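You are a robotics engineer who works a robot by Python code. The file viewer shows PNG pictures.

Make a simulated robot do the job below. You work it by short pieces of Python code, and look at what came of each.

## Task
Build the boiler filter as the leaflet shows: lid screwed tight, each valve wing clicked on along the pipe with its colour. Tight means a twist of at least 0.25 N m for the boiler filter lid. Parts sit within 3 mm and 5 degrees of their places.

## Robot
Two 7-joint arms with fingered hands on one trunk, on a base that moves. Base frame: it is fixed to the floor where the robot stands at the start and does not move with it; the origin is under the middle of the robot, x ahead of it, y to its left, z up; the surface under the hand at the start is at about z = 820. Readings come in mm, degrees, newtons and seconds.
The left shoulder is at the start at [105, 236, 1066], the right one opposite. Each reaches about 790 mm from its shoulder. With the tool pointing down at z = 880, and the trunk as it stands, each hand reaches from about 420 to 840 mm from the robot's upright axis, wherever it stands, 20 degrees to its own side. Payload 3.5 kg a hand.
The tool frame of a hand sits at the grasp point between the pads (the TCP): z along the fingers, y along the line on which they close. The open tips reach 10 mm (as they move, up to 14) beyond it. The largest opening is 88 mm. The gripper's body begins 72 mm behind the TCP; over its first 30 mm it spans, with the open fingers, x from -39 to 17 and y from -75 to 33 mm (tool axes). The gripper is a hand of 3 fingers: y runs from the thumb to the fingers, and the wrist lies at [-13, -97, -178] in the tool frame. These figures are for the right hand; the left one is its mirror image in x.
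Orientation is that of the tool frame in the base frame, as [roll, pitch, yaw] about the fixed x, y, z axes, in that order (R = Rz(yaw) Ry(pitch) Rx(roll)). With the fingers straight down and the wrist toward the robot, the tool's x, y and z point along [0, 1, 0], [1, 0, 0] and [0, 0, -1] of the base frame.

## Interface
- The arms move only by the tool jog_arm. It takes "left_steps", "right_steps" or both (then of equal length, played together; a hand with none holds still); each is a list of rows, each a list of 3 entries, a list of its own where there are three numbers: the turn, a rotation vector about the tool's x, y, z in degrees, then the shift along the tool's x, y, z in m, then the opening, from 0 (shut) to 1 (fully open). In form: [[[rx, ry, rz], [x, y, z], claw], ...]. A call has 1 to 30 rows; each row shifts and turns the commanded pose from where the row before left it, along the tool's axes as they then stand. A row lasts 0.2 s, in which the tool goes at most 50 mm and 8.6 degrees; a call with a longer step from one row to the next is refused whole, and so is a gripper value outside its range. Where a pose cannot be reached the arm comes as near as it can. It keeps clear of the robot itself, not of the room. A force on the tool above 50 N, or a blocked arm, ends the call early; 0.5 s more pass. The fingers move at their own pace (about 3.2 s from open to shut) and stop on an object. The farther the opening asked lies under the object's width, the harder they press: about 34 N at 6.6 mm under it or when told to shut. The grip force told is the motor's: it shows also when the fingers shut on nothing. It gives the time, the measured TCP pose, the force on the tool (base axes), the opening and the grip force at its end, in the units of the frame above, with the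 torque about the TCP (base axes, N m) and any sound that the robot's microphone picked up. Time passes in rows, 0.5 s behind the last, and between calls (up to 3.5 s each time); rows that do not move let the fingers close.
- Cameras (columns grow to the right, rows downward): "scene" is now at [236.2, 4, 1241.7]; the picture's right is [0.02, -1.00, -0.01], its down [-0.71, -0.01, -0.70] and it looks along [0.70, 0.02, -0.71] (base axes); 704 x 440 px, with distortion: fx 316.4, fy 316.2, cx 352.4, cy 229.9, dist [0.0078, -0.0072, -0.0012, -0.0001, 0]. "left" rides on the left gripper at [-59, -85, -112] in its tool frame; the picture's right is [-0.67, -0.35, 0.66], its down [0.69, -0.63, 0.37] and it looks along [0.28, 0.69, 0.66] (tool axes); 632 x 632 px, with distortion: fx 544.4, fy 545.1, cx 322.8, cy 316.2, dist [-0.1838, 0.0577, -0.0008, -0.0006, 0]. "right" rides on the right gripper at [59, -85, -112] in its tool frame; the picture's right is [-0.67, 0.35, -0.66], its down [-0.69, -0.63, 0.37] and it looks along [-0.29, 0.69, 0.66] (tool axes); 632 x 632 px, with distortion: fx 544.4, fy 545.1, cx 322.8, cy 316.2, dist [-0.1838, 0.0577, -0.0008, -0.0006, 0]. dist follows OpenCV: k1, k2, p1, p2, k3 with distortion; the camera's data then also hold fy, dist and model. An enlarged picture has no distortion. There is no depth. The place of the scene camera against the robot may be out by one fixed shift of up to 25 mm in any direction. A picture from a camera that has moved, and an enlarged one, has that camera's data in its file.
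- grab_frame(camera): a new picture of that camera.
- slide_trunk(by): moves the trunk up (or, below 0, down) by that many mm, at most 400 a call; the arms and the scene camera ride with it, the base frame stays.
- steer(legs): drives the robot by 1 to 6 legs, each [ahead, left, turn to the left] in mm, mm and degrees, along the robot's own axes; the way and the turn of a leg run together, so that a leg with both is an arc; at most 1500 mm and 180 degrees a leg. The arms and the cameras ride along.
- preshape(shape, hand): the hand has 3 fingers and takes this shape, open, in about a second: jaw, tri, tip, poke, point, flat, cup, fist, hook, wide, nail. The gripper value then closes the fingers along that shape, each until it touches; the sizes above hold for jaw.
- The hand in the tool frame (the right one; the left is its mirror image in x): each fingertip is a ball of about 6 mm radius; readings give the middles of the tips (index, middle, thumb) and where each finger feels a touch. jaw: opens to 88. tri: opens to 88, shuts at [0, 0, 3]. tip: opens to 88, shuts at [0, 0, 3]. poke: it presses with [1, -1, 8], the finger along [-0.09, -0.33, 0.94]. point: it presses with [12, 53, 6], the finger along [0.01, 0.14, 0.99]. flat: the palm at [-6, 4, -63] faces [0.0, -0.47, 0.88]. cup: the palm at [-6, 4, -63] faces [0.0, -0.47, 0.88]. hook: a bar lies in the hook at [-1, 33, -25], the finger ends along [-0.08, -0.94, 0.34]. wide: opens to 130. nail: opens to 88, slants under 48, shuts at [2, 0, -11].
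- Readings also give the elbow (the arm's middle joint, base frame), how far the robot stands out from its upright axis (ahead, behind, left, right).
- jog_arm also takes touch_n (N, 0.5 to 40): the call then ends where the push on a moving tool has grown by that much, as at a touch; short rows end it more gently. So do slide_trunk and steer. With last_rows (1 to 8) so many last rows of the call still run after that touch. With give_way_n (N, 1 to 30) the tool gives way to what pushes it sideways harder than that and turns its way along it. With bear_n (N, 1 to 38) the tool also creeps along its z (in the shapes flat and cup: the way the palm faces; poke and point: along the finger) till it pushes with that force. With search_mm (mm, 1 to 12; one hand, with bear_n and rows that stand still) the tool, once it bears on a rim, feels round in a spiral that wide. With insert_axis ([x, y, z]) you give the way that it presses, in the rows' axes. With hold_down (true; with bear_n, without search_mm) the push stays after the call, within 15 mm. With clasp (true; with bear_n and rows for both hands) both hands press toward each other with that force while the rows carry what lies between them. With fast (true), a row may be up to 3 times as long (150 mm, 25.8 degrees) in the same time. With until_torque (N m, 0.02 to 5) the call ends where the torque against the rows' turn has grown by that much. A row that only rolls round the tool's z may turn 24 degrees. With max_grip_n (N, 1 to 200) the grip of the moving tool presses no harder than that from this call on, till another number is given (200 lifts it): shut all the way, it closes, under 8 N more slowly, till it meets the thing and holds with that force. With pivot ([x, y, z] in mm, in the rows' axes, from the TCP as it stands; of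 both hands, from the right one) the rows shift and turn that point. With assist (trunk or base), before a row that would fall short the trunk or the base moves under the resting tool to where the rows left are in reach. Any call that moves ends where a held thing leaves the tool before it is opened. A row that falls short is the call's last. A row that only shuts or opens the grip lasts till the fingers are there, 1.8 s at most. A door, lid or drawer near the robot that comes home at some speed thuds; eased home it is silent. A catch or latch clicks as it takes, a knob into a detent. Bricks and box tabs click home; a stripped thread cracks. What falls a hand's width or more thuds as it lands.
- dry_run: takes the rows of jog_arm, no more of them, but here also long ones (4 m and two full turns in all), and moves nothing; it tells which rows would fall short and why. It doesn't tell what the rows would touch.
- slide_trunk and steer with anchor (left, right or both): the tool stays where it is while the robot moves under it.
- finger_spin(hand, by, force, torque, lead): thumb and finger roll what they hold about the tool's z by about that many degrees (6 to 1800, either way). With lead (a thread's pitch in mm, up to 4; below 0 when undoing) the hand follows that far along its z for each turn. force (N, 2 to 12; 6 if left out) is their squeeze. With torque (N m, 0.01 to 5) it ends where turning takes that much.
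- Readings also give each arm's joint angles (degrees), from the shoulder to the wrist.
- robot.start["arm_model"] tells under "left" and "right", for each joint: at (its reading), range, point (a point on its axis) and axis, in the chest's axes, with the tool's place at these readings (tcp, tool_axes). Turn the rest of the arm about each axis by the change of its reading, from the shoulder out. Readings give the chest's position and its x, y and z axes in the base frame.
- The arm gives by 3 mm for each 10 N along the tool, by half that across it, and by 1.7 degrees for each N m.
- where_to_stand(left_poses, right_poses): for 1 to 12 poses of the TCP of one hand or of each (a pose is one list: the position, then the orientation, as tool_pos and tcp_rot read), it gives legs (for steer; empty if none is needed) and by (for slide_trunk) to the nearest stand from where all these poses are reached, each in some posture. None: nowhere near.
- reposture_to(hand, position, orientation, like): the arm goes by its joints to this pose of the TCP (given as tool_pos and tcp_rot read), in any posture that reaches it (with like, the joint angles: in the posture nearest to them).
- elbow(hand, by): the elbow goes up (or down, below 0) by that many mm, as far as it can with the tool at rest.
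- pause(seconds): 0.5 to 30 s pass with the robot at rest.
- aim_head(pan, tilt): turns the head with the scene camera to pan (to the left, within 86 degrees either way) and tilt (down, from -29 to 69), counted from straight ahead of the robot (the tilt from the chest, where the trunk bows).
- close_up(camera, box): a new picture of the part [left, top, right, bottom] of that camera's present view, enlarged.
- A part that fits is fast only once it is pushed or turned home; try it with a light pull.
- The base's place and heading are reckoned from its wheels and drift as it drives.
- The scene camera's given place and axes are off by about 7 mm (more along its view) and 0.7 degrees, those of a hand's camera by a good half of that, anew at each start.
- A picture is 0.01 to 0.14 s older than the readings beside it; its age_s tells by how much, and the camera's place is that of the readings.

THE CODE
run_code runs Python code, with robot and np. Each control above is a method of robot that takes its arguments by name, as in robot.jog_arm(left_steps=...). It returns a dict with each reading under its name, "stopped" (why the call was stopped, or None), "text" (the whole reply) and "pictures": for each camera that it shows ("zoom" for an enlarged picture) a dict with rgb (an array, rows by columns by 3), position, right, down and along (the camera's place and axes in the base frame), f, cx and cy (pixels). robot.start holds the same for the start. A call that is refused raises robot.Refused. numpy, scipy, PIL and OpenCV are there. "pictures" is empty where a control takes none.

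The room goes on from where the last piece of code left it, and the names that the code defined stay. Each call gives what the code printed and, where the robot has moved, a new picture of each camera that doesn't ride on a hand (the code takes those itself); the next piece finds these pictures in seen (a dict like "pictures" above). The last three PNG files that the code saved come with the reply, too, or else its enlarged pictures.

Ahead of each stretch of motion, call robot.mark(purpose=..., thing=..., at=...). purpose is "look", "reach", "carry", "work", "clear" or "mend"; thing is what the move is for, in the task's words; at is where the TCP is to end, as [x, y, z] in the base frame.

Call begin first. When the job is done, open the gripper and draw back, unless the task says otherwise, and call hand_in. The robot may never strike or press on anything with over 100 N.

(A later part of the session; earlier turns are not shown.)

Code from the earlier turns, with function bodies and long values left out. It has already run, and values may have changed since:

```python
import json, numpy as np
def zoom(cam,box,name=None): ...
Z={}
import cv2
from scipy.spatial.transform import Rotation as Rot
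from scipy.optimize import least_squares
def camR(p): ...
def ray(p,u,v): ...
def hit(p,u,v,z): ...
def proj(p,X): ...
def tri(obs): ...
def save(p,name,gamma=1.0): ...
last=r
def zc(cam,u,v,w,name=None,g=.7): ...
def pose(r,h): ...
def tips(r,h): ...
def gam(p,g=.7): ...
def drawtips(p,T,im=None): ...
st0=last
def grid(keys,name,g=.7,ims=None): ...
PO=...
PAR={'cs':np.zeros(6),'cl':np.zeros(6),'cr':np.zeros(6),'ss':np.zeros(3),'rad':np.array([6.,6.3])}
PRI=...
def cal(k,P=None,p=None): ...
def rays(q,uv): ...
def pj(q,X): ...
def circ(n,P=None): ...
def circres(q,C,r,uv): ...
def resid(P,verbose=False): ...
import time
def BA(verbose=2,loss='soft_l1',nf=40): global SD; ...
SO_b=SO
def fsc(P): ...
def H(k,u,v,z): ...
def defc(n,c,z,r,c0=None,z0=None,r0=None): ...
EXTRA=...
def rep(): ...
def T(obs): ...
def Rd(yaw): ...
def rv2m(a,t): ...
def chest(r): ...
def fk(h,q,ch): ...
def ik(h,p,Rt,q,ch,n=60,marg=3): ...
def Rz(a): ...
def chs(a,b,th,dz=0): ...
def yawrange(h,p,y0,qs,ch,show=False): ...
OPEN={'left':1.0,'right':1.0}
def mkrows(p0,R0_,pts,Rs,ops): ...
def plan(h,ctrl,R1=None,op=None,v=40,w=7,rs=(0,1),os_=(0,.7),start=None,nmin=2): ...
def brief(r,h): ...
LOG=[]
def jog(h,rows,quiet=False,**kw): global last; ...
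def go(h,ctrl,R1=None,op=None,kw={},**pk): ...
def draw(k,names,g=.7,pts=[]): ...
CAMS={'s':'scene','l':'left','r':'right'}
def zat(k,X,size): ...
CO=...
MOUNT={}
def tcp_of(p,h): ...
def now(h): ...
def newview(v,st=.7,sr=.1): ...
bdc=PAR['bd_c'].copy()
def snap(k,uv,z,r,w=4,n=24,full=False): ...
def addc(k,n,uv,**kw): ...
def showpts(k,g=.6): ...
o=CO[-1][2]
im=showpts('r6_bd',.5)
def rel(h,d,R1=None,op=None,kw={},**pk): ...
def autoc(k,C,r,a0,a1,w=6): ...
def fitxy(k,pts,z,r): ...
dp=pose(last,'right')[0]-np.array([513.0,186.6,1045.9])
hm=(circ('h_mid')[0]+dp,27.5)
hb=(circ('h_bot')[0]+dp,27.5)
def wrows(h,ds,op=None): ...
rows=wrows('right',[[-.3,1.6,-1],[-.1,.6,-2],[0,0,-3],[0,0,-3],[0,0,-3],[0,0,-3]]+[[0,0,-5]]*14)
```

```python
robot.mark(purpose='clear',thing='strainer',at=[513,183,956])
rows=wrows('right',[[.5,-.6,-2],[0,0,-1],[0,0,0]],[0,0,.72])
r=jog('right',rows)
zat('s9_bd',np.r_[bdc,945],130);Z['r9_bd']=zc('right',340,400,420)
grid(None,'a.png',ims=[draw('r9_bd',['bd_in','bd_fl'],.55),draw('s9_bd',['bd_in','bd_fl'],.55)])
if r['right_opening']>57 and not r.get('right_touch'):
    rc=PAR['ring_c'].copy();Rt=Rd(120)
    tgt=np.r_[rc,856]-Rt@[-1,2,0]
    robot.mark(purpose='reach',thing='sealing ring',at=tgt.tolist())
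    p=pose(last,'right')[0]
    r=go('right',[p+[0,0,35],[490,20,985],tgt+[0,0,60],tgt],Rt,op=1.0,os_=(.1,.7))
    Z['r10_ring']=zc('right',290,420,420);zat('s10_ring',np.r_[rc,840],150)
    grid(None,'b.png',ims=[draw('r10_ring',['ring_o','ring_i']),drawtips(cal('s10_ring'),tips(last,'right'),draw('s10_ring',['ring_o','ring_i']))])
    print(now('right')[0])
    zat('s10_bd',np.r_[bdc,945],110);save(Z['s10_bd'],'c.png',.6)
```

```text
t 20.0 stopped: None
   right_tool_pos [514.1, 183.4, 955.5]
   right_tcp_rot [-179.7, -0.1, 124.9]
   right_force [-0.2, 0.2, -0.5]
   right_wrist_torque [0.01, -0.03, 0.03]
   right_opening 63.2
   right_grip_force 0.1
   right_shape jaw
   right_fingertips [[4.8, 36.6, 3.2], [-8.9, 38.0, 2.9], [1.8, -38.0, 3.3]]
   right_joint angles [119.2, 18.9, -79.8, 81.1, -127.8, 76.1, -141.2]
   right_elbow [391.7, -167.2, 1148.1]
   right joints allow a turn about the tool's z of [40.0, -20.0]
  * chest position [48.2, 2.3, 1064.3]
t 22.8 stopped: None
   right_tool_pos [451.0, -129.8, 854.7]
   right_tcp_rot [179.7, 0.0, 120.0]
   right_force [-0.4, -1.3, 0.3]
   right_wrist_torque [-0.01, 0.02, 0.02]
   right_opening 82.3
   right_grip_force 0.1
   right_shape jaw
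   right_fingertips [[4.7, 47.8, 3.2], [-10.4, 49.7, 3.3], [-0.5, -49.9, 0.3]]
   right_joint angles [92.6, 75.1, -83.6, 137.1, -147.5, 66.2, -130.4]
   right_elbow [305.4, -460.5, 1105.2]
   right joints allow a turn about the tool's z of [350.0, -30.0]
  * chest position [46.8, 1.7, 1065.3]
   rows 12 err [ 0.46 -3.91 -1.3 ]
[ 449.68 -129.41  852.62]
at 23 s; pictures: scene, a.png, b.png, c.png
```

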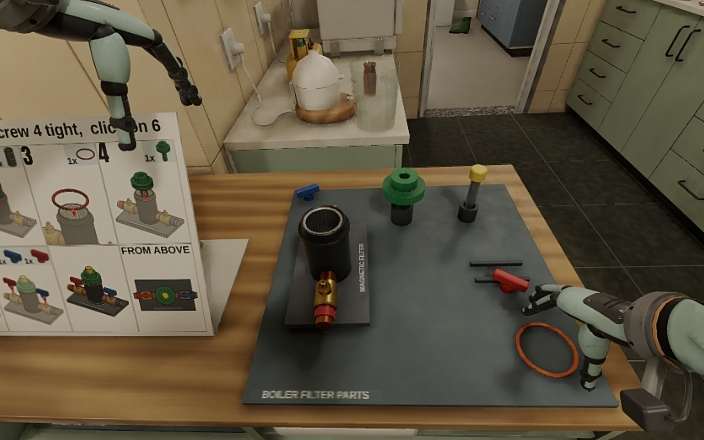

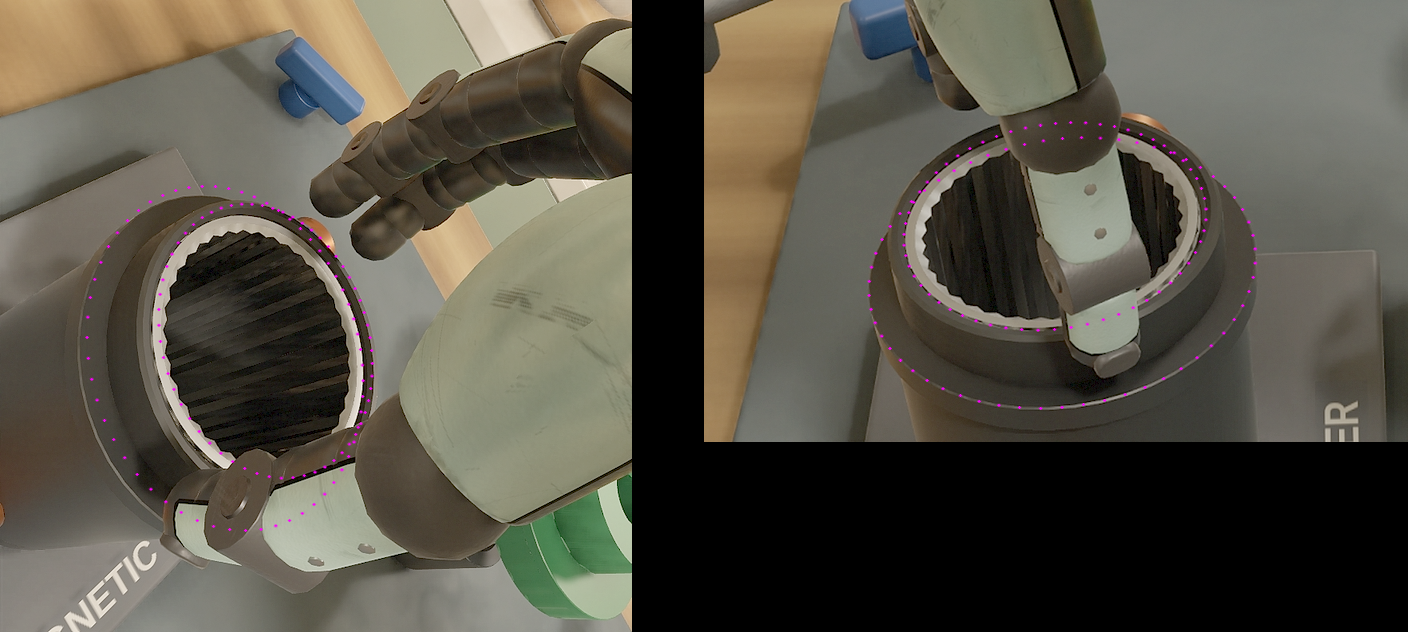

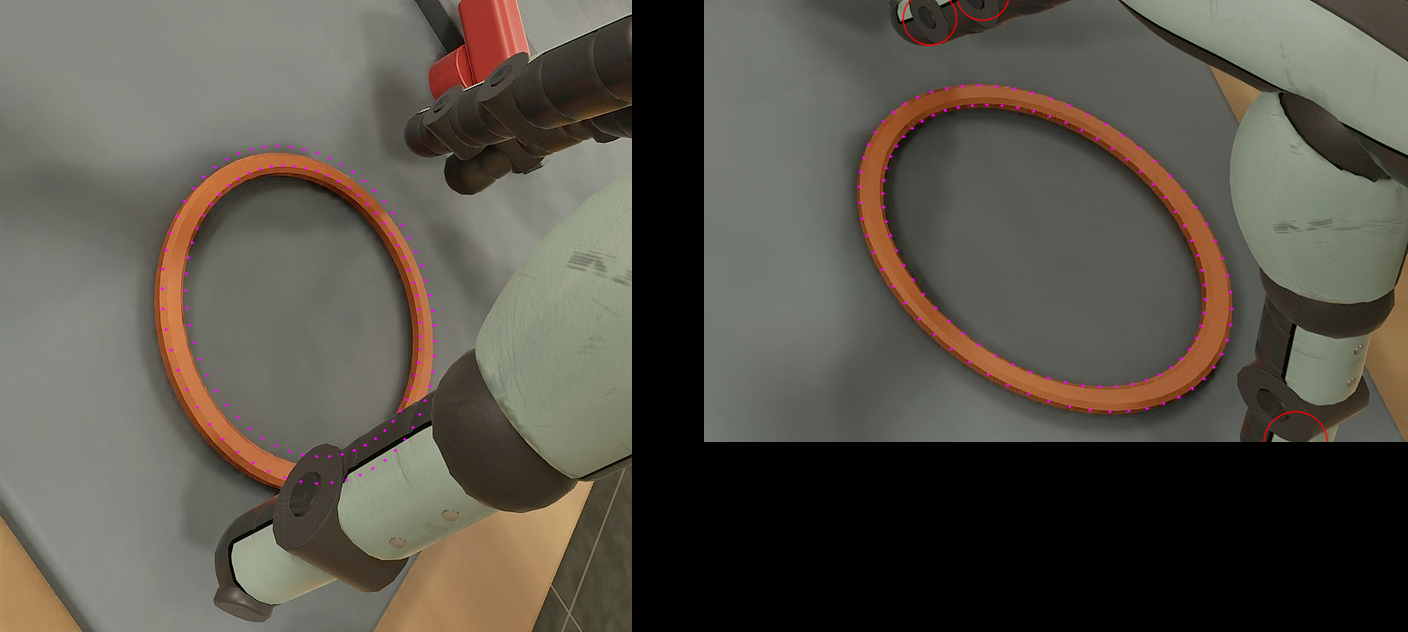

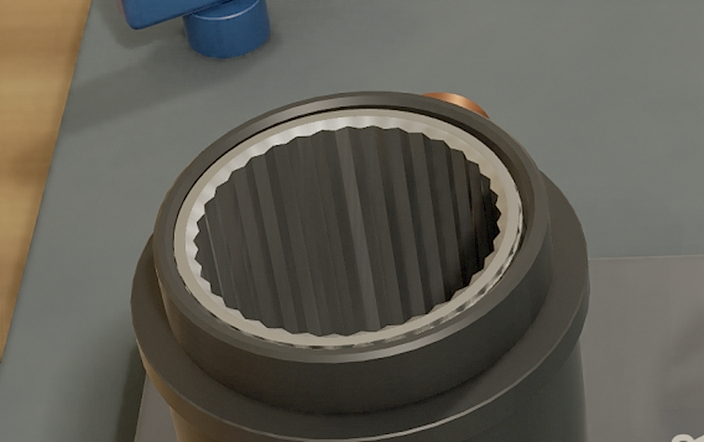

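```python
Mx=np.diag([-1,1,1.])
MOUNT['left']=(np.array([-59.1,-85.,-111.7]),MOUNT['left'][1])
Rr=Mx@MOUNT['left'][1]@Mx;print(np.degrees(Rot.from_matrix(Rr.T@MOUNT['right'][1]).as_rotvec()))
Rm=Rot.from_matrix([Rr,MOUNT['right'][1]]).mean().as_matrix()
MOUNT['right']=(Mx@MOUNT['left'][0],Rm);MOUNT['left']=(MOUNT['left'][0],Mx@Rm@Mx)
def toolpose(k,P=None):
    P=PAR if P is None else P
    if '_T' not in Z[k]: Z[k]['_T']=tcp_of(Z[k],CAMS[k[0]])
    p,R=Z[k]['_T'];v=P.get('v_'+k.split('_')[0])
    if v is None: return p,R
    W=Rot.from_rotvec(np.radians(v[3:])).as_matrix();o=Z[k]['position'];return o+v[:3]+W@(p-o),W@R
def tcam(k):
    """camera in the tool frame"""
    q=cal(k);p,R=toolpose(k);q['position']=R.T@(q['position']-p);q['R']=R.T@q['R'];q['right'],q['down'],q['along']=q['R'].T;return q
SO2=[]
for k,C,uv,j in SO_b:
    h='right' if C[1]<100 else 'left';p,R=pose(st0,h);SO2.append((k,h[0]+'0_tips',R.T@(C-p),uv,j))
SO=[]
def fso(P):
    o=[];TP={}
    for k,kt,c,uv,j in SO2:
        if kt not in TP: TP[kt]=toolpose(kt,P)
        p,R=TP[kt];q=cal(k,P);o.append((np.linalg.norm(np.cross(rays(q,uv),p+R@c-q['position']),axis=1)-P['rad'][j])/.7)
    return np.concatenate(o)
RD=[('r0_tips',st0),('l0_tips',st0),('r3_st',LOG[0]),('r6_st',LOG[3])]
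def frd(P):
    o=[]
    for k,r in RD:
        p,R=toolpose(k,P);p2,R2=pose(r,CAMS[k[0]]);o+=[(p-p2)/.6,np.degrees(Rot.from_matrix(R@R2.T).as_rotvec())/.1]
    return np.concatenate(o)
def fth(P):
    P3=toolpose('r3_st',P);P0=toolpose('r0_tips',P);return (pj(cal('s3_st',P),P3[0]+P3[1]@P0[1].T@(P['p_rth']-P0[0]))[0]-[416,87])/2
EXTRA=EXTRA[:5]+[fso,frd,fth]
for v in['r0','l0','r3','r6','r9','r10']: newview(v,.6,.1)
for v in['s0','s1','s2','s3','s6','s9','s10']: newview(v,.4,.08)
# drop poor hand-picked points
CO[:]=[(k,n,np.array(uv,float)[np.abs(circres(cal(k),*circ(n),uv))<3]) for k,n,uv in CO if not n.startswith('ring') and (k,n)!=('r6_bd','bd_in')]
def ringpts(k,n=40):
    im=Z[k]['rgb'];hsv=cv2.cvtColor(im,cv2.COLOR_RGB2HSV).astype(int)
    m=((hsv[...,0]>=5)&(hsv[...,0]<=12)&(hsv[...,1]>150)&(hsv[...,2]>35)).astype(np.uint8)
    m=cv2.morphologyEx(m,cv2.MORPH_CLOSE,np.ones((3,3),np.uint8));m=cv2.morphologyEx(m,cv2.MORPH_OPEN,np.ones((3,3),np.uint8))
    cs,_=cv2.findContours(m,cv2.RETR_LIST,cv2.CHAIN_APPROX_NONE);P=np.vstack([c[:,0] for c in cs if len(c)>150]).astype(float)
    return P[np.linspace(0,len(P)-1,n).astype(int)]
TT=np.radians(np.arange(0,360,1.));UC=np.c_[np.cos(TT),np.sin(TT),0*TT]
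def torres(q,C,Rm_,rc_,uv,W=np.eye(3)):
    d=rays(q,uv);w=C+Rm_*UC@W.T-q['position'];return np.sqrt(np.maximum(((w**2).sum(1)[None]-(d@w.T)**2).min(1),0))-rc_
PAR['ring_m']=np.array([33.7,2.6]);PRI['ring_ro']=(np.array([36.4]),1.);PRI['ring_ri']=(np.array([31.]),1.)
RP={}
for k in['r0_ring','s0_ring','s2_ring','r10_ring']:
    uv=ringpts(k,60);q=cal(k)
    s=least_squares(lambda x:torres(q,np.r_[x[:2],831.5],x[2],2.6,uv),np.r_[PAR['ring_c'],33.7],loss='cauchy',f_scale=.3);RP[k]=uv[np.abs(s.fun)<.6];print(k,s.x,len(RP[k]),s.fun[np.abs(s.fun)<.6].std())
EXTRA.append(lambda P:np.concatenate([torres(cal(k,P),np.r_[P['ring_c'],P['ring_z']],*P['ring_m'],uv)/.4 for k,uv in RP.items()]))
RD+=[('r10_ring',LOG[-1]),('r9_bd',LOG[-2])]
defc('bd_nk','bd_c','bd_zf','bd_rn',None,None,30.5)
addc('r9_bd','bd_fl',[(200,196),(150,208),(100,265),(78,350),(100,450),(160,512)])
addc('r9_bd','bd_nk',[(175,230),(130,270),(107,345),(125,425),(175,480)])
addc('r6_bd','bd_nk',[(262,180),(222,232),(203,310),(225,395),(280,462)])
PO['plFL'].append(('r9_bd',178,148));PO['matFL'].append(('r9_bd',295,30))
t=time.time();BA(3,nf=3);print(time.time()-t)
rep();print(PAR['ring_m'])
for v in PAR:
    if v.startswith('v_'): print(v,PAR[v])
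p,R=toolpose('r10_ring');print(p,R.T@(circ('ring_o')[0]-p))
```

```text
[-0.2   0.06  0.12]
r0_ring [ 452.38 -125.3    33.68] 60 0.07181781864259724
s0_ring [ 452.23 -125.31   33.68] 60 0.07584602038794003
s2_ring [ 452.36 -125.47   33.69] 60 0.06477566413685185
r10_ring [ 450.51 -126.94   33.32] 58 0.18441279430340404
it 2 cost 262.87284360235174 1378
r9_bd bd_nk 16 -1.2 2.64
cs [-3.05  2.67 -2.29  0.08  0.38 -0.24] [1.17 4.17 2.47 0.07 0.08 0.06]
ss [-6.67 13.21 -4.26] [1.86 1.38 4.55]
cl [-1.93  2.77 -1.25  0.04 -0.23  0.03] [0.53 0.39 0.68 0.1  0.13 0.1 ]
cr [-6.05  0.49  5.31  0.   -0.35 -0.21] [0.36 0.37 0.64 0.08 0.08 0.08]
rad [5.91 6.95] [0.21 0.25]
5.2494730949401855
lid_top [662.84  89.75 927.48] 22.7 sd [0.9  0.35] [0.74]
lid_fl [662.79  89.64 909.08] 36.41 sd [0.9  0.35] [0.76]
lid_fb [662.79  89.64 893.54] 36.41 sd [0.9  0.35] [0.79]
lh_top [663.13  89.77 862.87] 19.97 sd [0.8  0.38] [0.73]
lh_bot [663.13  89.77 828.12] 19.97 sd [0.8  0.38] [0.73]
rod_top [690.97 -27.28 936.  ] 11.04 sd [0.71 0.37] [0.63]
rod_kb [690.97 -27.28 918.34] 13.14 sd [0.71 0.37] [0.67]
rh_top [690.48 -27.36 857.78] 15.96 sd [0.77 0.4 ] [0.73]
rh_bot [690.48 -27.36 828.12] 15.96 sd [0.77 0.4 ] [0.73]
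st_top [716.09 -85.96 923.67] 27.43 sd [0.75 0.44] [0.66]
st_bot [716.09 -85.96 828.12] 26.68 sd [0.75 0.44] [0.73]
bd_in [515.93 182.48 944.49] 27.93 sd [0.67 0.33] [0.72]
bd_fl [515.93 182.48 933.27] 36.46 sd [0.67 0.33] [0.74]
ring_o [ 453.13 -127.08  830.49] 36.4 sd [0.55 0.42] [0.74]
ring_i [ 453.13 -127.08  830.49] 31.0 sd [0.55 0.42] [0.74]
h_bot [514.83 186.45 955.59] 27.56 sd [0.69 0.35] [0.74]
h_top [ 516.29  185.89 1048.17] 27.43 sd [0.85 0.41] [0.73]
h_mid [ 514.34  185.9  1001.26] 27.56 sd [0.7  0.34] [0.69]
bd_nk [515.93 182.48 933.27] 31.09 sd [0.67 0.33] [0.74]
[33.82  2.5 ]
v_s0 [ 0.05  0.04 -0.01 -0.    0.01  0.01]
v_l0 [-0.08 -0.12 -0.24  0.01  0.    0.1 ]
v_s2 [-0.04 -0.13  0.04  0.02  0.02  0.01]
v_r0 [-1.26  0.28 -0.73 -0.04  0.04  0.06]
v_s1 [ 0.02  0.01  0.    0.    0.01 -0.04]
v_r3 [-0.14  0.05  0.32  0.04 -0.04  0.09]
v_s3 [ 0.03 -0.   -0.04 -0.    0.    0.01]
v_r6 [ 0.27  0.41  0.29 -0.03 -0.03  0.02]
v_s6 [-0.07  0.1  -0.   -0.02 -0.03  0.  ]
v_r7 [ 0.  0.  0. -0.  0. -0.]
v_r9 [0.66 1.42 0.19 0.   0.02 0.05]
v_r10 [-0.14  0.39  0.84 -0.04 -0.02  0.06]
v_s9 [0. 0. 0. 0. 0. 0.]
v_s10 [0. 0. 0. 0. 0. 0.]
[ 450.97 -129.44  854.32] [ 0.95  2.91 23.84]
at 23 s; pictures: none, as the robot has not moved
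```

```python
CT={'right':tcam('r10_ring'),'left':tcam('l0_tips')}
def tq(k):
    """picture k with its camera in the tool frame"""
    q=dict(Z[k]);c=CT[CAMS[k[0]]];q.update({a:c[a] for a in('position','R','right','down','along')});return q
def ring_in_tool(k,x0,tilt=False):
    uv=ringpts(k,150);q=tq(k)
    W=lambda x:Rot.from_rotvec(np.radians([x[3],x[4],0])).as_matrix()
    x=np.r_[x0,0,0]
    for fs in(1.,.2):
        s=least_squares(lambda x:np.r_[torres(q,x[:3],*PAR['ring_m'],uv,W(x)),x[3:]*(.001 if tilt else 10)],x,loss='cauchy',f_scale=fs);x=s.x
    g=np.abs(s.fun)<.6;return s.x,int(g.sum()),round(float(s.fun[g].std()),2)
robot.mark(purpose='reach',thing='sealing ring',at=[451.7,-126.9,838])
r=rel('right',[.7,.9,-12.5],op=.93,v=6)
Z['r11_ring']=zc('right',290,420,420,'a.png');print(ring_in_tool('r11_ring',[0,1,12]),now('right')[0])
```

```text
t 24.1 stopped: None
   right_tool_pos [450.0, -126.9, 841.2]
   right_tcp_rot [179.7, 0.0, 120.0]
   right_force [1.1, 0.1, 0.8]
   right_wrist_torque [-0.03, -0.01, 0.01]
   right_opening 82.7
   right_grip_force 0.0
   right_shape jaw
   right_fingertips [[4.6, 45.9, 2.7], [-9.7, 46.8, 4.5], [0.1, -47.9, 2.1]]
   right_joint angles [91.0, 73.7, -84.3, 136.4, -150.2, 66.1, -129.3]
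   right_elbow [309.3, -456.8, 1099.7]
   right joints allow a turn about the tool's z of [350.0, -30.0]
  * chest position [46.7, 1.8, 1065.3]
   rows 4 err [-1.7  2.  -1. ]
(array([-0.86,  1.67, 11.8 ,  0.  ,  0.  ]), 147, 0.18) [ 452.14 -127.81  842.05]
at 24 s; pictures: scene, a.png
```

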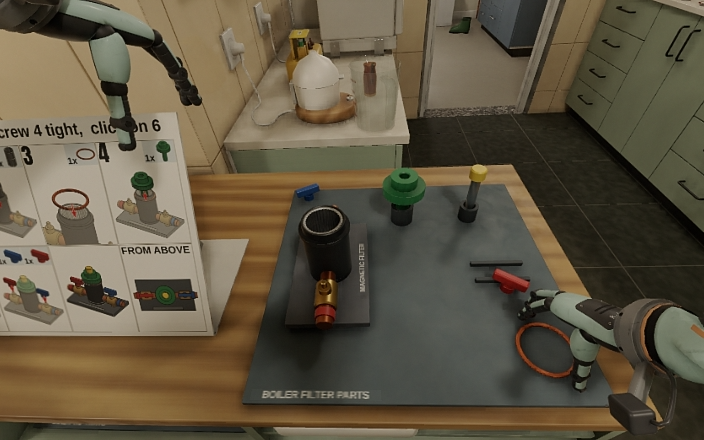

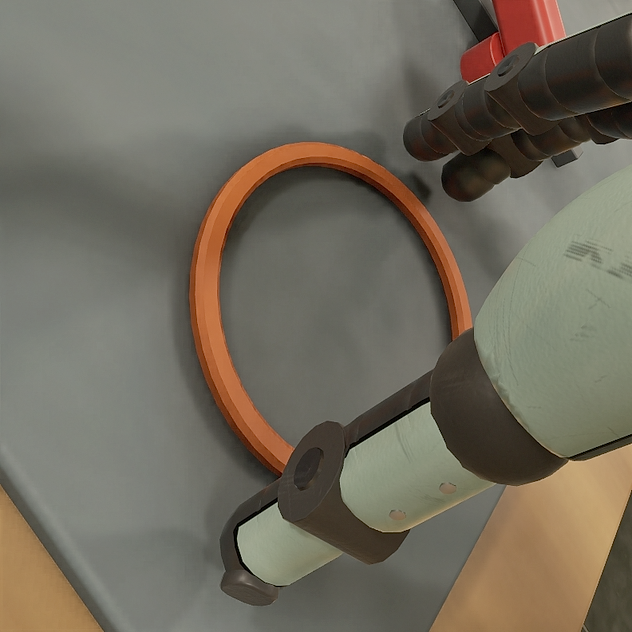

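```python
robot.mark(purpose='reach',thing='sealing ring',at=[451.5,-126.5,836.5])
z3=[0,0,0]
rows=[[z3,[0,.001,.0025],.93],[z3,[0,0,.001],.93]]+[[z3,z3,.93]]*3+[[z3,z3,0]]*2
r=jog('right',rows,bear_n=3,max_grip_n=6)
Z['r12_ring']=zc('right',290,420,420,'a.png');print(ring_in_tool('r12_ring',[0,1,7]),ring_in_tool('r12_ring',[0,1,7],True))
zat('s12_ring',np.r_[rc,835],150);save(Z['s12_ring'],'b.png',.7)
```

```text
t 27.4 stopped: None
   right_tool_pos [452.5, -125.6, 837.4]
   right_tcp_rot [179.6, 0.1, 120.0]
   right_force [-0.5, 0.0, 4.3]
   right_mean force [0.38, 0.11, 3.35]
   right_wrist_torque [0.04, -0.07, -0.03]
   right_opening 62.2
   right_grip_force 5.3
   right_shape jaw
   right_fingertips [[5.1, 37.0, 3.1], [-9.8, 37.0, 3.2], [0.1, -39.9, 1.9]]
   right_touch [[5.1, 33.7, 5.9], [-8.0, 35.8, 8.3], [-0.5, -37.0, 5.9]]
   right_joint angles [90.4, 73.2, -84.5, 136.0, -151.2, 65.9, -129.0]
   right_elbow [311.0, -456.6, 1096.6]
   right joints allow a turn about the tool's z of [350.0, -30.0]
  * chest position [46.0, 0.5, 1065.7]
(array([-0.79, -1.58,  7.58,  0.  , -0.  ]), 137, 0.17) (array([-0.58, -2.12,  6.87,  0.52,  0.02]), 136, 0.16)
at 27 s; pictures: scene, a.png, b.png
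```

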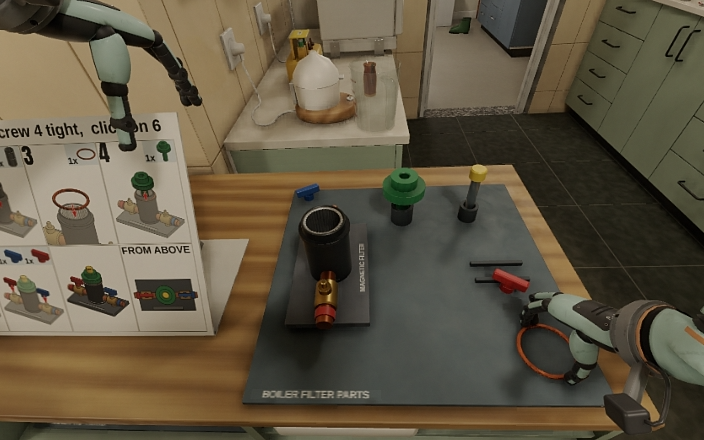

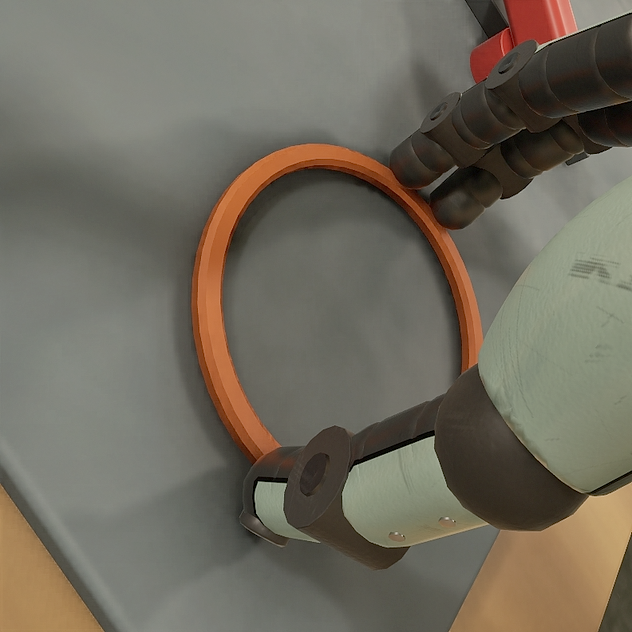

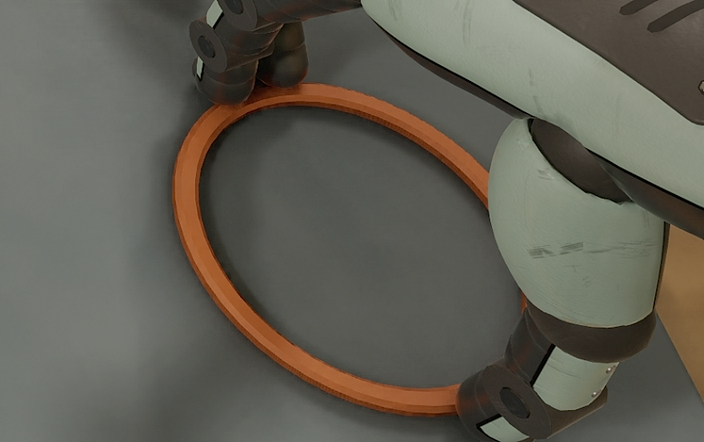

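```python
robot.mark(purpose='carry',thing='sealing ring',at=[452.5,-125.6,857])
r=jog('right',wrows('right',[[0,0,3],[0,0,5],[0,0,6],[0,0,6]]))
Z['r13_ring']=zc('right',290,420,420,'a.png');print(ring_in_tool('r13_ring',[0,-1,7]),ring_in_tool('r13_ring',[0,-1,7],True))
```

```text
t 28.5 stopped: stopped in row 4 (right hand): the held thing left the tool; the commanded pose is now the measured one
   right_tool_pos [452.8, -128.2, 855.1]
   right_tcp_rot [179.8, 0.0, 120.0]
   right_force [-0.1, -0.1, -0.4]
   right_wrist_torque [0.01, 0.02, 0.0]
   right_opening 45.5
   right_grip_force 0.0
   right_shape jaw
   right_fingertips [[4.8, 29.9, 2.8], [-8.9, 27.2, 3.2], [-0.1, -28.6, 1.4]]
   right_joint angles [92.7, 74.6, -83.3, 136.6, -147.2, 66.4, -130.8]
   right_elbow [306.6, -461.1, 1107.0]
   right joints allow a turn about the tool's z of [350.0, -30.0]
  * chest position [46.4, 0.5, 1065.6]
  * stopped in row 4 (right hand) the held thing left the tool; the commanded pose is now the measured one
(array([ 0.44, -3.86, 25.06,  0.01,  0.  ]), 149, 0.16) (array([ 0.56, -4.05, 24.75,  0.43,  0.09]), 149, 0.14)
at 29 s; pictures: scene, a.png
```

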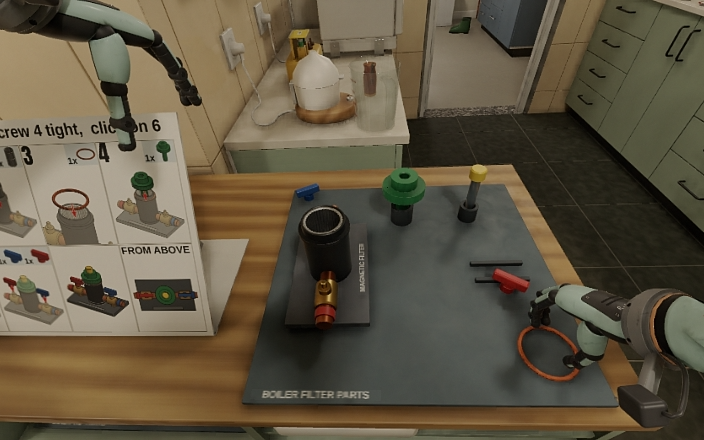

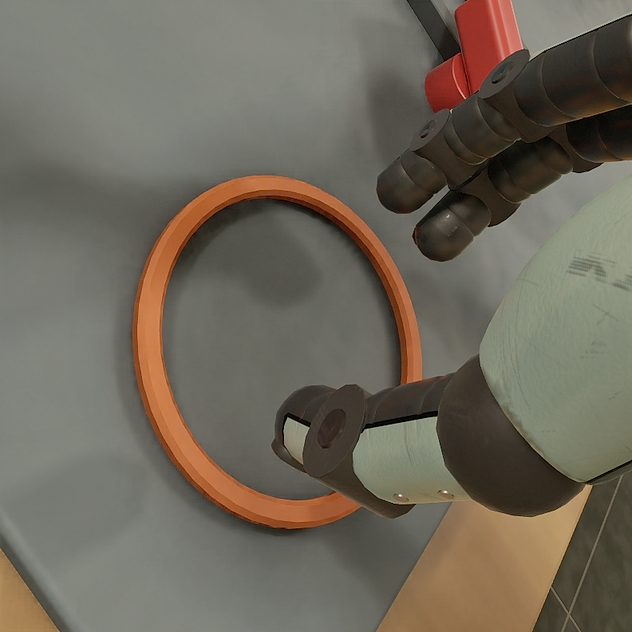

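```python
robot.mark(purpose='mend',thing='sealing ring',at=[449,-128.7,843])
n=12
rows=[[[.8/n,0,0],[.0015/n,-.0033/n,.011/n],.85] for i in range(n)]
# +rx moves the thumb (at -y) toward -z; the thumb has to come lower, so turn the other way
for w in rows: w[0][0]*=-1
r=jog('right',rows)
Z['r14_ring']=zc('right',290,420,420,'a.png');print(ring_in_tool('r14_ring',[0,-1,14]),ring_in_tool('r14_ring',[0,-1,14],True))
save(drawtips(tq('r14_ring'),np.array(last['right_fingertips'])),'a.png')
```

```text
t 31.6 stopped: None
   right_tool_pos [449.0, -128.9, 845.3]
   right_tcp_rot [178.7, -0.2, 120.1]
   right_force [0.1, 0.1, 0.1]
   right_wrist_torque [-0.01, -0.02, 0.02]
   right_opening 75.8
   right_grip_force 0.1
   right_shape jaw
   right_fingertips [[5.3, 44.6, 3.7], [-8.8, 42.7, 3.0], [0.2, -44.2, 3.5]]
   right_joint angles [90.4, 74.7, -83.6, 137.6, -151.1, 65.8, -128.7]
   right_elbow [304.6, -459.8, 1098.2]
   right joints allow a turn about the tool's z of [350.0, -30.0]
  * chest position [46.4, 0.3, 1065.6]
(array([-1.04,  0.67, 16.64,  0.  , -0.  ]), 143, 0.22) (array([-0.5 , -0.67, 14.65,  1.43, -0.19]), 144, 0.18)
at 32 s; pictures: scene, a.png
```

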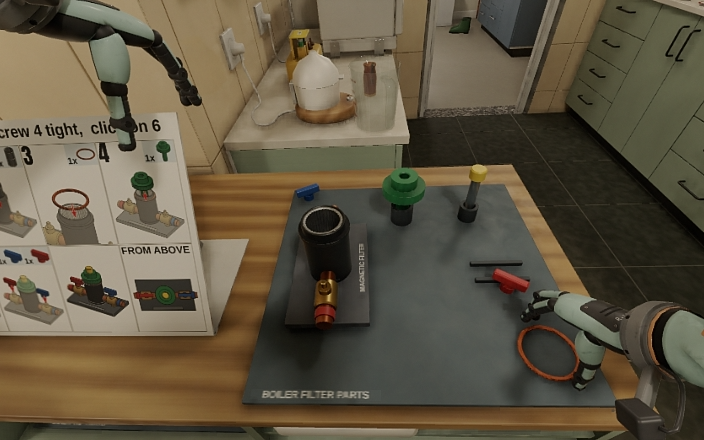

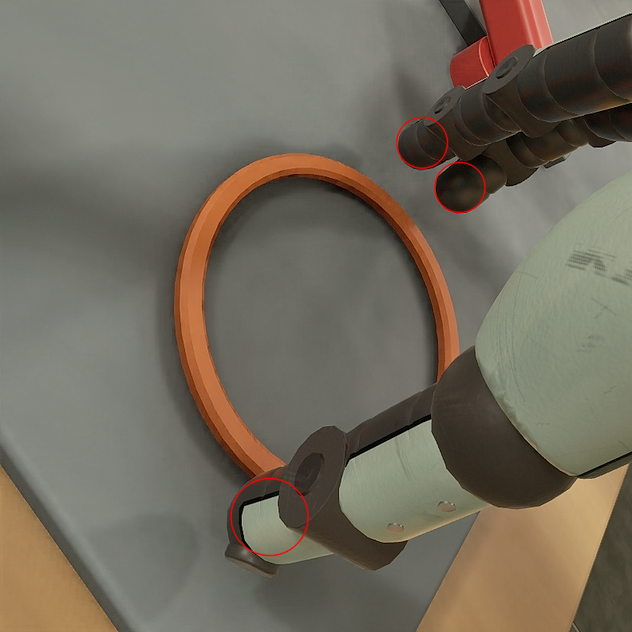

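```python
robot.mark(purpose='mend',thing='sealing ring',at=[449,-128.9,836])
rows=[[z3,[.0003,-.0003,.004],.85],[z3,[0,0,.003],.85],[z3,[0,0,.001],.85]]+[[z3,z3,.85]]*4
r=jog('right',rows,bear_n=12,hold_down=True)
Z['r15_ring']=zc('right',290,420,420);print(ring_in_tool('r15_ring',[0,-1,5],True))
save(drawtips(tq('r15_ring'),np.array(last['right_fingertips'])),'a.png')
zat('s15_ring',np.r_[449,-129,835],150);save(Z['s15_ring'],'b.png',.7)
```

```text
t 33.1 stopped: None
   right_tool_pos [448.5, -127.8, 836.3]
   right_tcp_rot [178.8, 0.1, 119.8]
   right_force [-0.5, -2.6, 13.3]
   right_mean force [0.07, -0.87, 14.64]
   right_still pressing with 12
   right_wrist_torque [-0.03, -0.05, -0.1]
   right_opening 75.4
   right_grip_force 0.2
   right_shape jaw
   right_fingertips [[5.3, 44.6, 3.7], [-8.8, 42.7, 3.0], [-0.6, -45.5, 2.0]]
   right_touch [None, [-8.6, 44.8, 9.9], [2.4, -49.4, 7.5]]
   right_joint angles [89.2, 73.8, -84.1, 137.1, -153.4, 66.1, -128.0]
   right_elbow [307.1, -460.3, 1092.8]
   right joints allow a turn about the tool's z of [350.0, -30.0]
  * chest position [45.5, 0.7, 1066.3]
(array([-1.05, -0.07,  6.26,  1.46, -0.1 ]), 138, 0.18)
at 33 s; pictures: scene, a.png, b.png
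```

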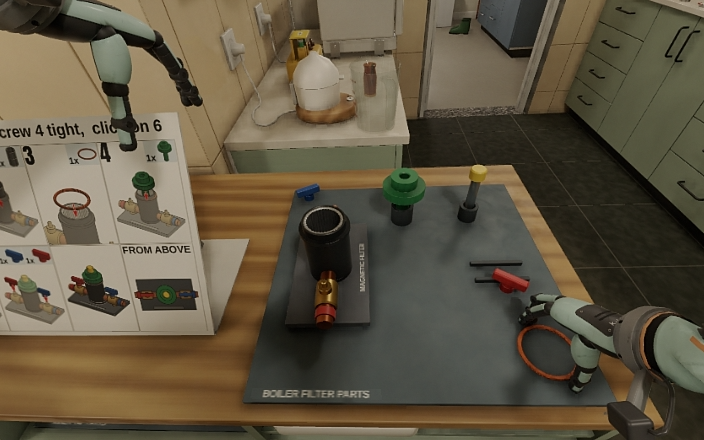

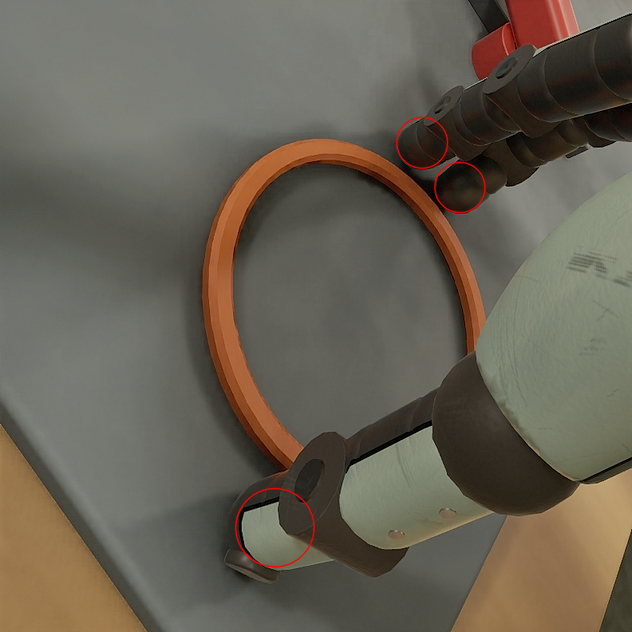

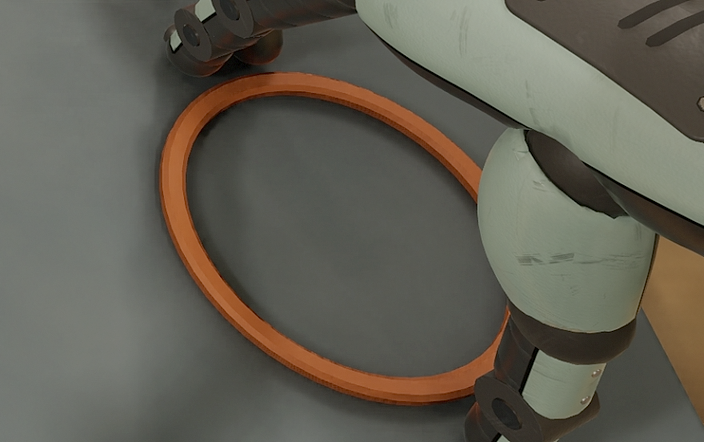

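```python
robot.mark(purpose='mend',thing='sealing ring',at=[449,-128,836])
r=jog('right',[[z3,z3,0]],bear_n=6,max_grip_n=3)
Z['r16_ring']=zc('right',290,420,420);print(ring_in_tool('r16_ring',[0,-1,6],True))
save(drawtips(tq('r16_ring'),np.array(last['right_fingertips'])),'a.png')
zat('s16_ring',np.r_[449,-129,835],150);save(Z['s16_ring'],'b.png',.7)
```

```text
t 34.9 stopped: None
   right_tool_pos [448.6, -128.1, 836.9]
   right_tcp_rot [179.0, 0.0, 120.0]
   right_force [1.1, 0.7, 4.1]
   right_wrist_torque [-0.07, 0.13, 0.01]
   right_opening 67.0
   right_grip_force 3.1
   right_shape jaw
   right_fingertips [[5.0, 37.1, 3.2], [-9.5, 36.8, 3.1], [-0.2, -42.0, 3.5]]
   right_touch [[5.1, 34.2, 7.1], [-8.6, 33.2, 7.7], [2.4, -43.6, 8.3]]
   right_joint angles [89.4, 74.1, -84.1, 137.3, -152.7, 65.9, -128.3]
   right_elbow [304.9, -463.2, 1092.3]
   right joints allow a turn about the tool's z of [350.0, -30.0]
  * chest position [46.7, 0.5, 1065.2]
(array([-1.13, -1.92,  7.04,  1.07, -0.14]), 138, 0.18)
at 35 s; pictures: scene, a.png, b.png
```

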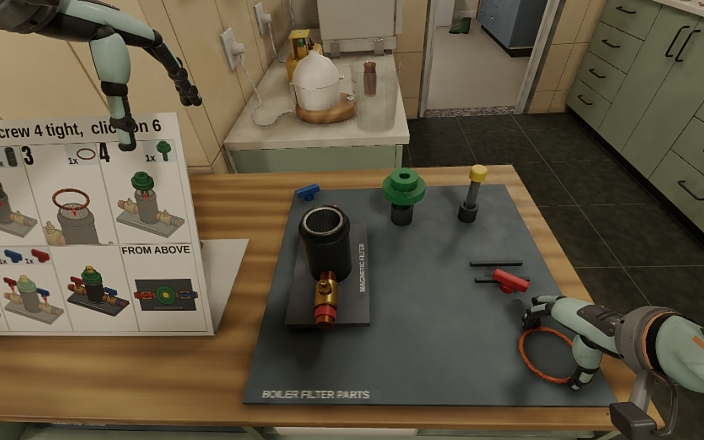

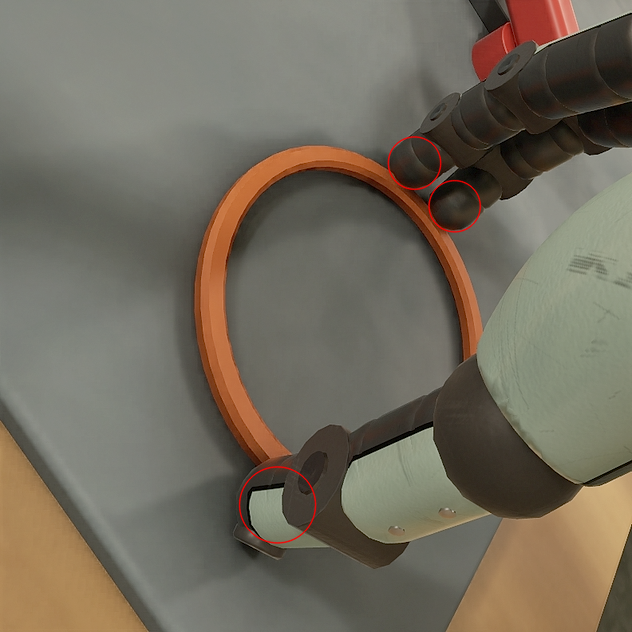

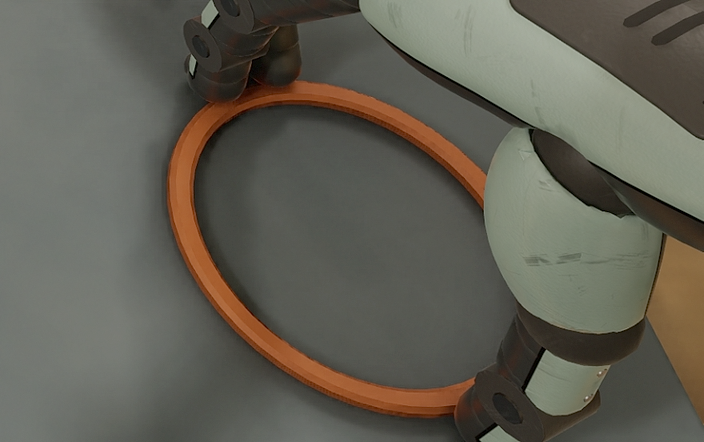

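```python
robot.mark(purpose='carry',thing='sealing ring',at=[448.6,-128,852])
r=jog('right',wrows('right',[[0,0,1.5],[0,0,2],[0,0,3],[0,0,4],[0,0,4],[0,0,2]]))
Z['r17_ring']=zc('right',290,420,420);print(ring_in_tool('r17_ring',[0,-1,8],True))
save(drawtips(tq('r17_ring'),np.array(last['right_fingertips'])),'a.png')
```

```text
t 36.2 stopped: stopped in row 6 (right hand): the held thing left the tool; the commanded pose is now the measured one
   right_tool_pos [447.7, -129.5, 849.2]
   right_tcp_rot [178.8, -0.1, 119.9]
   right_force [0.2, 0.7, 0.0]
   right_wrist_torque [-0.01, 0.01, -0.01]
   right_opening 58.1
   right_grip_force 0.0
   right_shape jaw
   right_fingertips [[5.7, 33.0, 3.1], [-8.8, 32.6, 2.9], [0.2, -36.5, 3.4]]
   right_joint angles [90.8, 75.2, -83.2, 138.0, -150.3, 66.2, -129.2]
   right_elbow [299.4, -463.7, 1099.3]
   right joints allow a turn about the tool's z of [350.0, -30.0]
  * chest position [47.0, 0.3, 1065.2]
  * stopped in row 6 (right hand) the held thing left the tool; the commanded pose is now the measured one
(array([-0.06, -1.33, 19.37,  1.48,  0.11]), 143, 0.16)
at 36 s; pictures: scene, a.png
```

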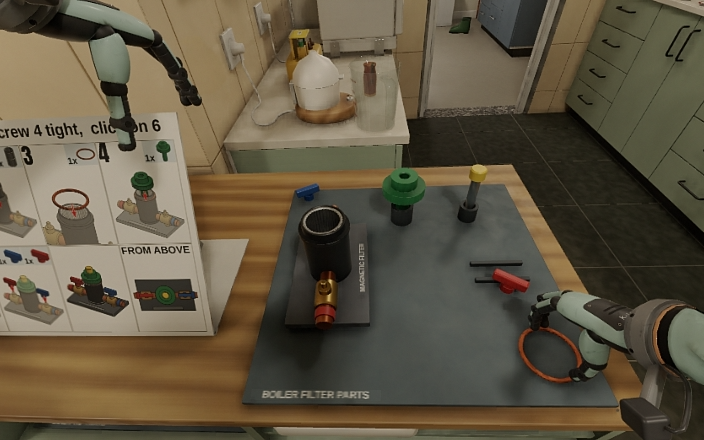

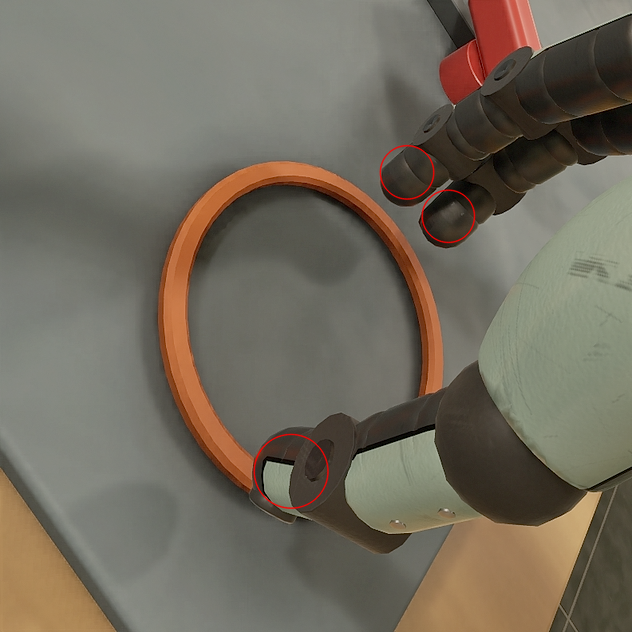

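```python
p,R=pose(last,'right');rw=p+R@[-.06,-1.33,19.37];print(rw)
Rt=Rd(120);tgt=np.r_[rw[:2],846]-Rt@[2,33.8,0]
robot.mark(purpose='mend',thing='sealing ring',at=tgt.tolist())
r=robot.preshape(shape='nail',hand='right');last=r;brief(r,'right');OPEN['right']=.2
rows,_,_=plan('right',[tgt],Rt,op=.2,nmin=13)
r=jog('right',rows,max_grip_n=12)
Z['r18_ring']=zc('right',300,380,480);print(ring_in_tool('r18_ring',[2,34,16],True))
save(drawtips(tq('r18_ring'),np.array(last['right_fingertips'])),'a.png')
zat('s18_ring',np.r_[425,-140,850],130);save(Z['s18_ring'],'b.png',.7)
```

```text
[ 446.91 -129.98  829.81]
t 37.4 stopped: None
   right_tool_pos [447.7, -129.3, 849.2]
   right_tcp_rot [178.8, 0.0, 120.0]
   right_force [0.4, -0.1, -0.5]
   right_wrist_torque [0.03, -0.01, 0.0]
   right_opening 82.3
   right_grip_force 0.1
   right_shape nail
   right_fingertips [[0.9, 46.3, 3.0], [-8.1, -3.1, -36.4], [-0.4, -48.4, 2.4]]
   right_joint angles [90.8, 75.2, -83.2, 138.0, -150.3, 66.3, -129.2]
   right_elbow [299.4, -463.7, 1099.3]
  * chest position [47.1, 0.3, 1065.2]
t 40.4 stopped: None
   right_tool_pos [419.3, -148.5, 846.9]
   right_tcp_rot [179.9, -0.2, 119.9]
   right_force [-0.3, 0.0, -0.2]
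   right_wrist_torque [0.0, 0.02, 0.0]
   right_opening 18.2
   right_grip_force 0.1
   right_shape nail
   right_fingertips [[1.5, 14.8, -10.0], [-8.3, -3.3, -38.7], [2.1, -15.9, -11.1]]
   right_joint angles [88.9, 80.8, -83.4, 143.8, -151.2, 65.7, -128.6]
   right_elbow [279.7, -479.3, 1104.1]
   right joints allow a turn about the tool's z of [0.0, -30.0]
  * chest position [47.0, 0.2, 1065.2]
(array([ 2.53, 33.96, 17.35,  0.7 , -0.29]), 132, 0.16)
at 40 s; pictures: scene, a.png, b.png
```

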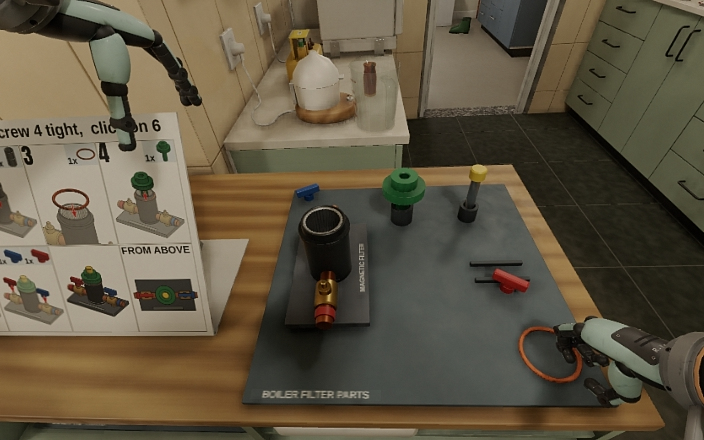

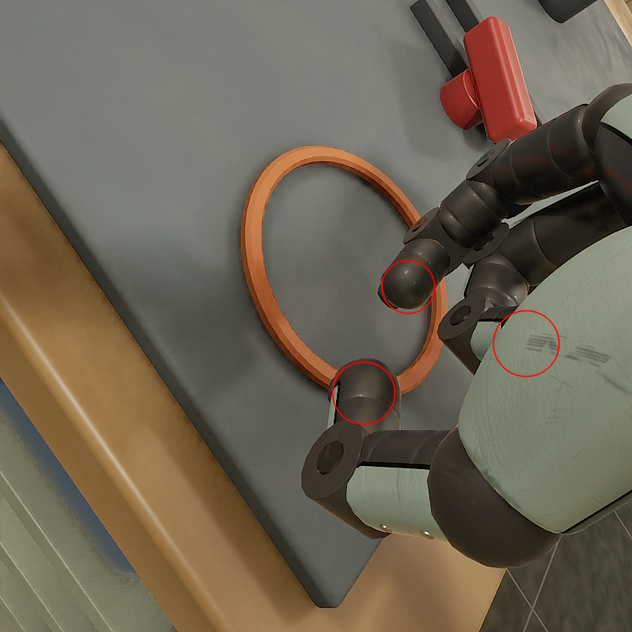

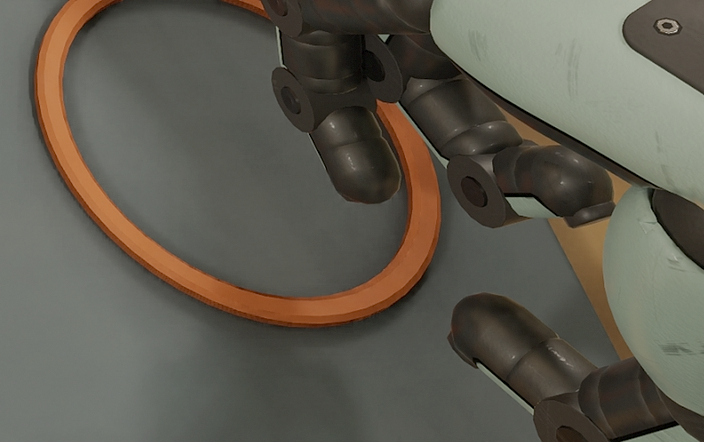

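```python
robot.mark(purpose='mend',thing='sealing ring',at=[419.4,-147.7,824])
rows=[[z3,[.0003,.0002,.005],.2],[z3,[.0003,.0002,.008],.2],[z3,[0,0,.005],.2]]
print(robot.dry_run(right_steps=rows+[[z3,[0,0,.006],.2]])['text'])
r=jog('right',rows)
Z['r19_ring']=zc('right',300,380,480);x=ring_in_tool('r19_ring',[2,34,-1],True);print(x)
dy=float(np.clip(x[0][1]-33.8+.3,-1.5,1.5));dx=float(np.clip(x[0][0]-1.8,-1.5,1.5))
rows=[[z3,[dx/1000,dy/1000,.002],.2]]+[[z3,z3,.2]]*4+[[z3,z3,0]]*2
r=jog('right',rows,bear_n=3,max_grip_n=5)
Z['r20_ring']=zc('right',330,340,360);print(ring_in_tool('r20_ring',[2,34,-6],True))
save(drawtips(tq('r20_ring'),np.array(last['right_fingertips'])),'a.png')
zat('s20_ring',np.r_[430,-140,835],130);save(Z['s20_ring'],'b.png',.7)
```

```text
every row is in reach
right fingertips at the last pose, as now bent (base frame): [[431.0, -138.0, 832.0], [421.0, -156.0, 862.0], [405.0, -154.0, 833.0]]
t 41.5 stopped: None
   right_tool_pos [419.2, -147.7, 827.2]
   right_tcp_rot [179.9, -0.2, 119.9]
   right_force [0.2, -0.1, -0.5]
   right_wrist_torque [-0.02, -0.01, 0.01]
   right_opening 18.2
   right_grip_force 0.0
   right_shape nail
   right_fingertips [[1.5, 14.8, -10.0], [-8.3, -3.3, -38.7], [2.1, -15.9, -11.1]]
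   right_joint angles [85.8, 78.8, -84.6, 142.9, -156.2, 65.6, -126.9]
   right_elbow [283.4, -475.5, 1089.9]
   right joints allow a turn about the tool's z of [10.0, -30.0]
  * chest position [47.0, 0.2, 1065.2]
(array([ 1.06, 33.74, -2.91,  0.68, -0.25]), 135, 0.13)
t 44.2 stopped: None
   right_tool_pos [420.6, -147.1, 823.1]
   right_tcp_rot [179.8, -0.2, 119.9]
   right_force [0.7, -1.2, 3.3]
   right_mean force [0.98, 0.15, 2.88]
   right_wrist_torque [0.02, -0.01, -0.03]
   right_opening 0.8
   right_grip_force 5.1
   right_shape nail
   right_fingertips [[4.2, 3.6, -11.5], [-6.9, -3.4, -43.7], [2.2, -7.6, -12.8]]
   right_touch [[3.4, 1.9, -5.8], None, [2.1, -3.3, -6.8]]
   right_joint angles [85.2, 78.4, -84.7, 142.5, -156.9, 65.4, -126.7]
   right_elbow [287.1, -478.4, 1086.6]
   right joints allow a turn about the tool's z of [10.0, -30.0]
  * chest position [46.9, 0.2, 1065.3]
(array([ 1.82, 31.5 , -6.81,  0.56, -0.54]), 136, 0.15)
at 44 s; pictures: scene, a.png, b.png
```

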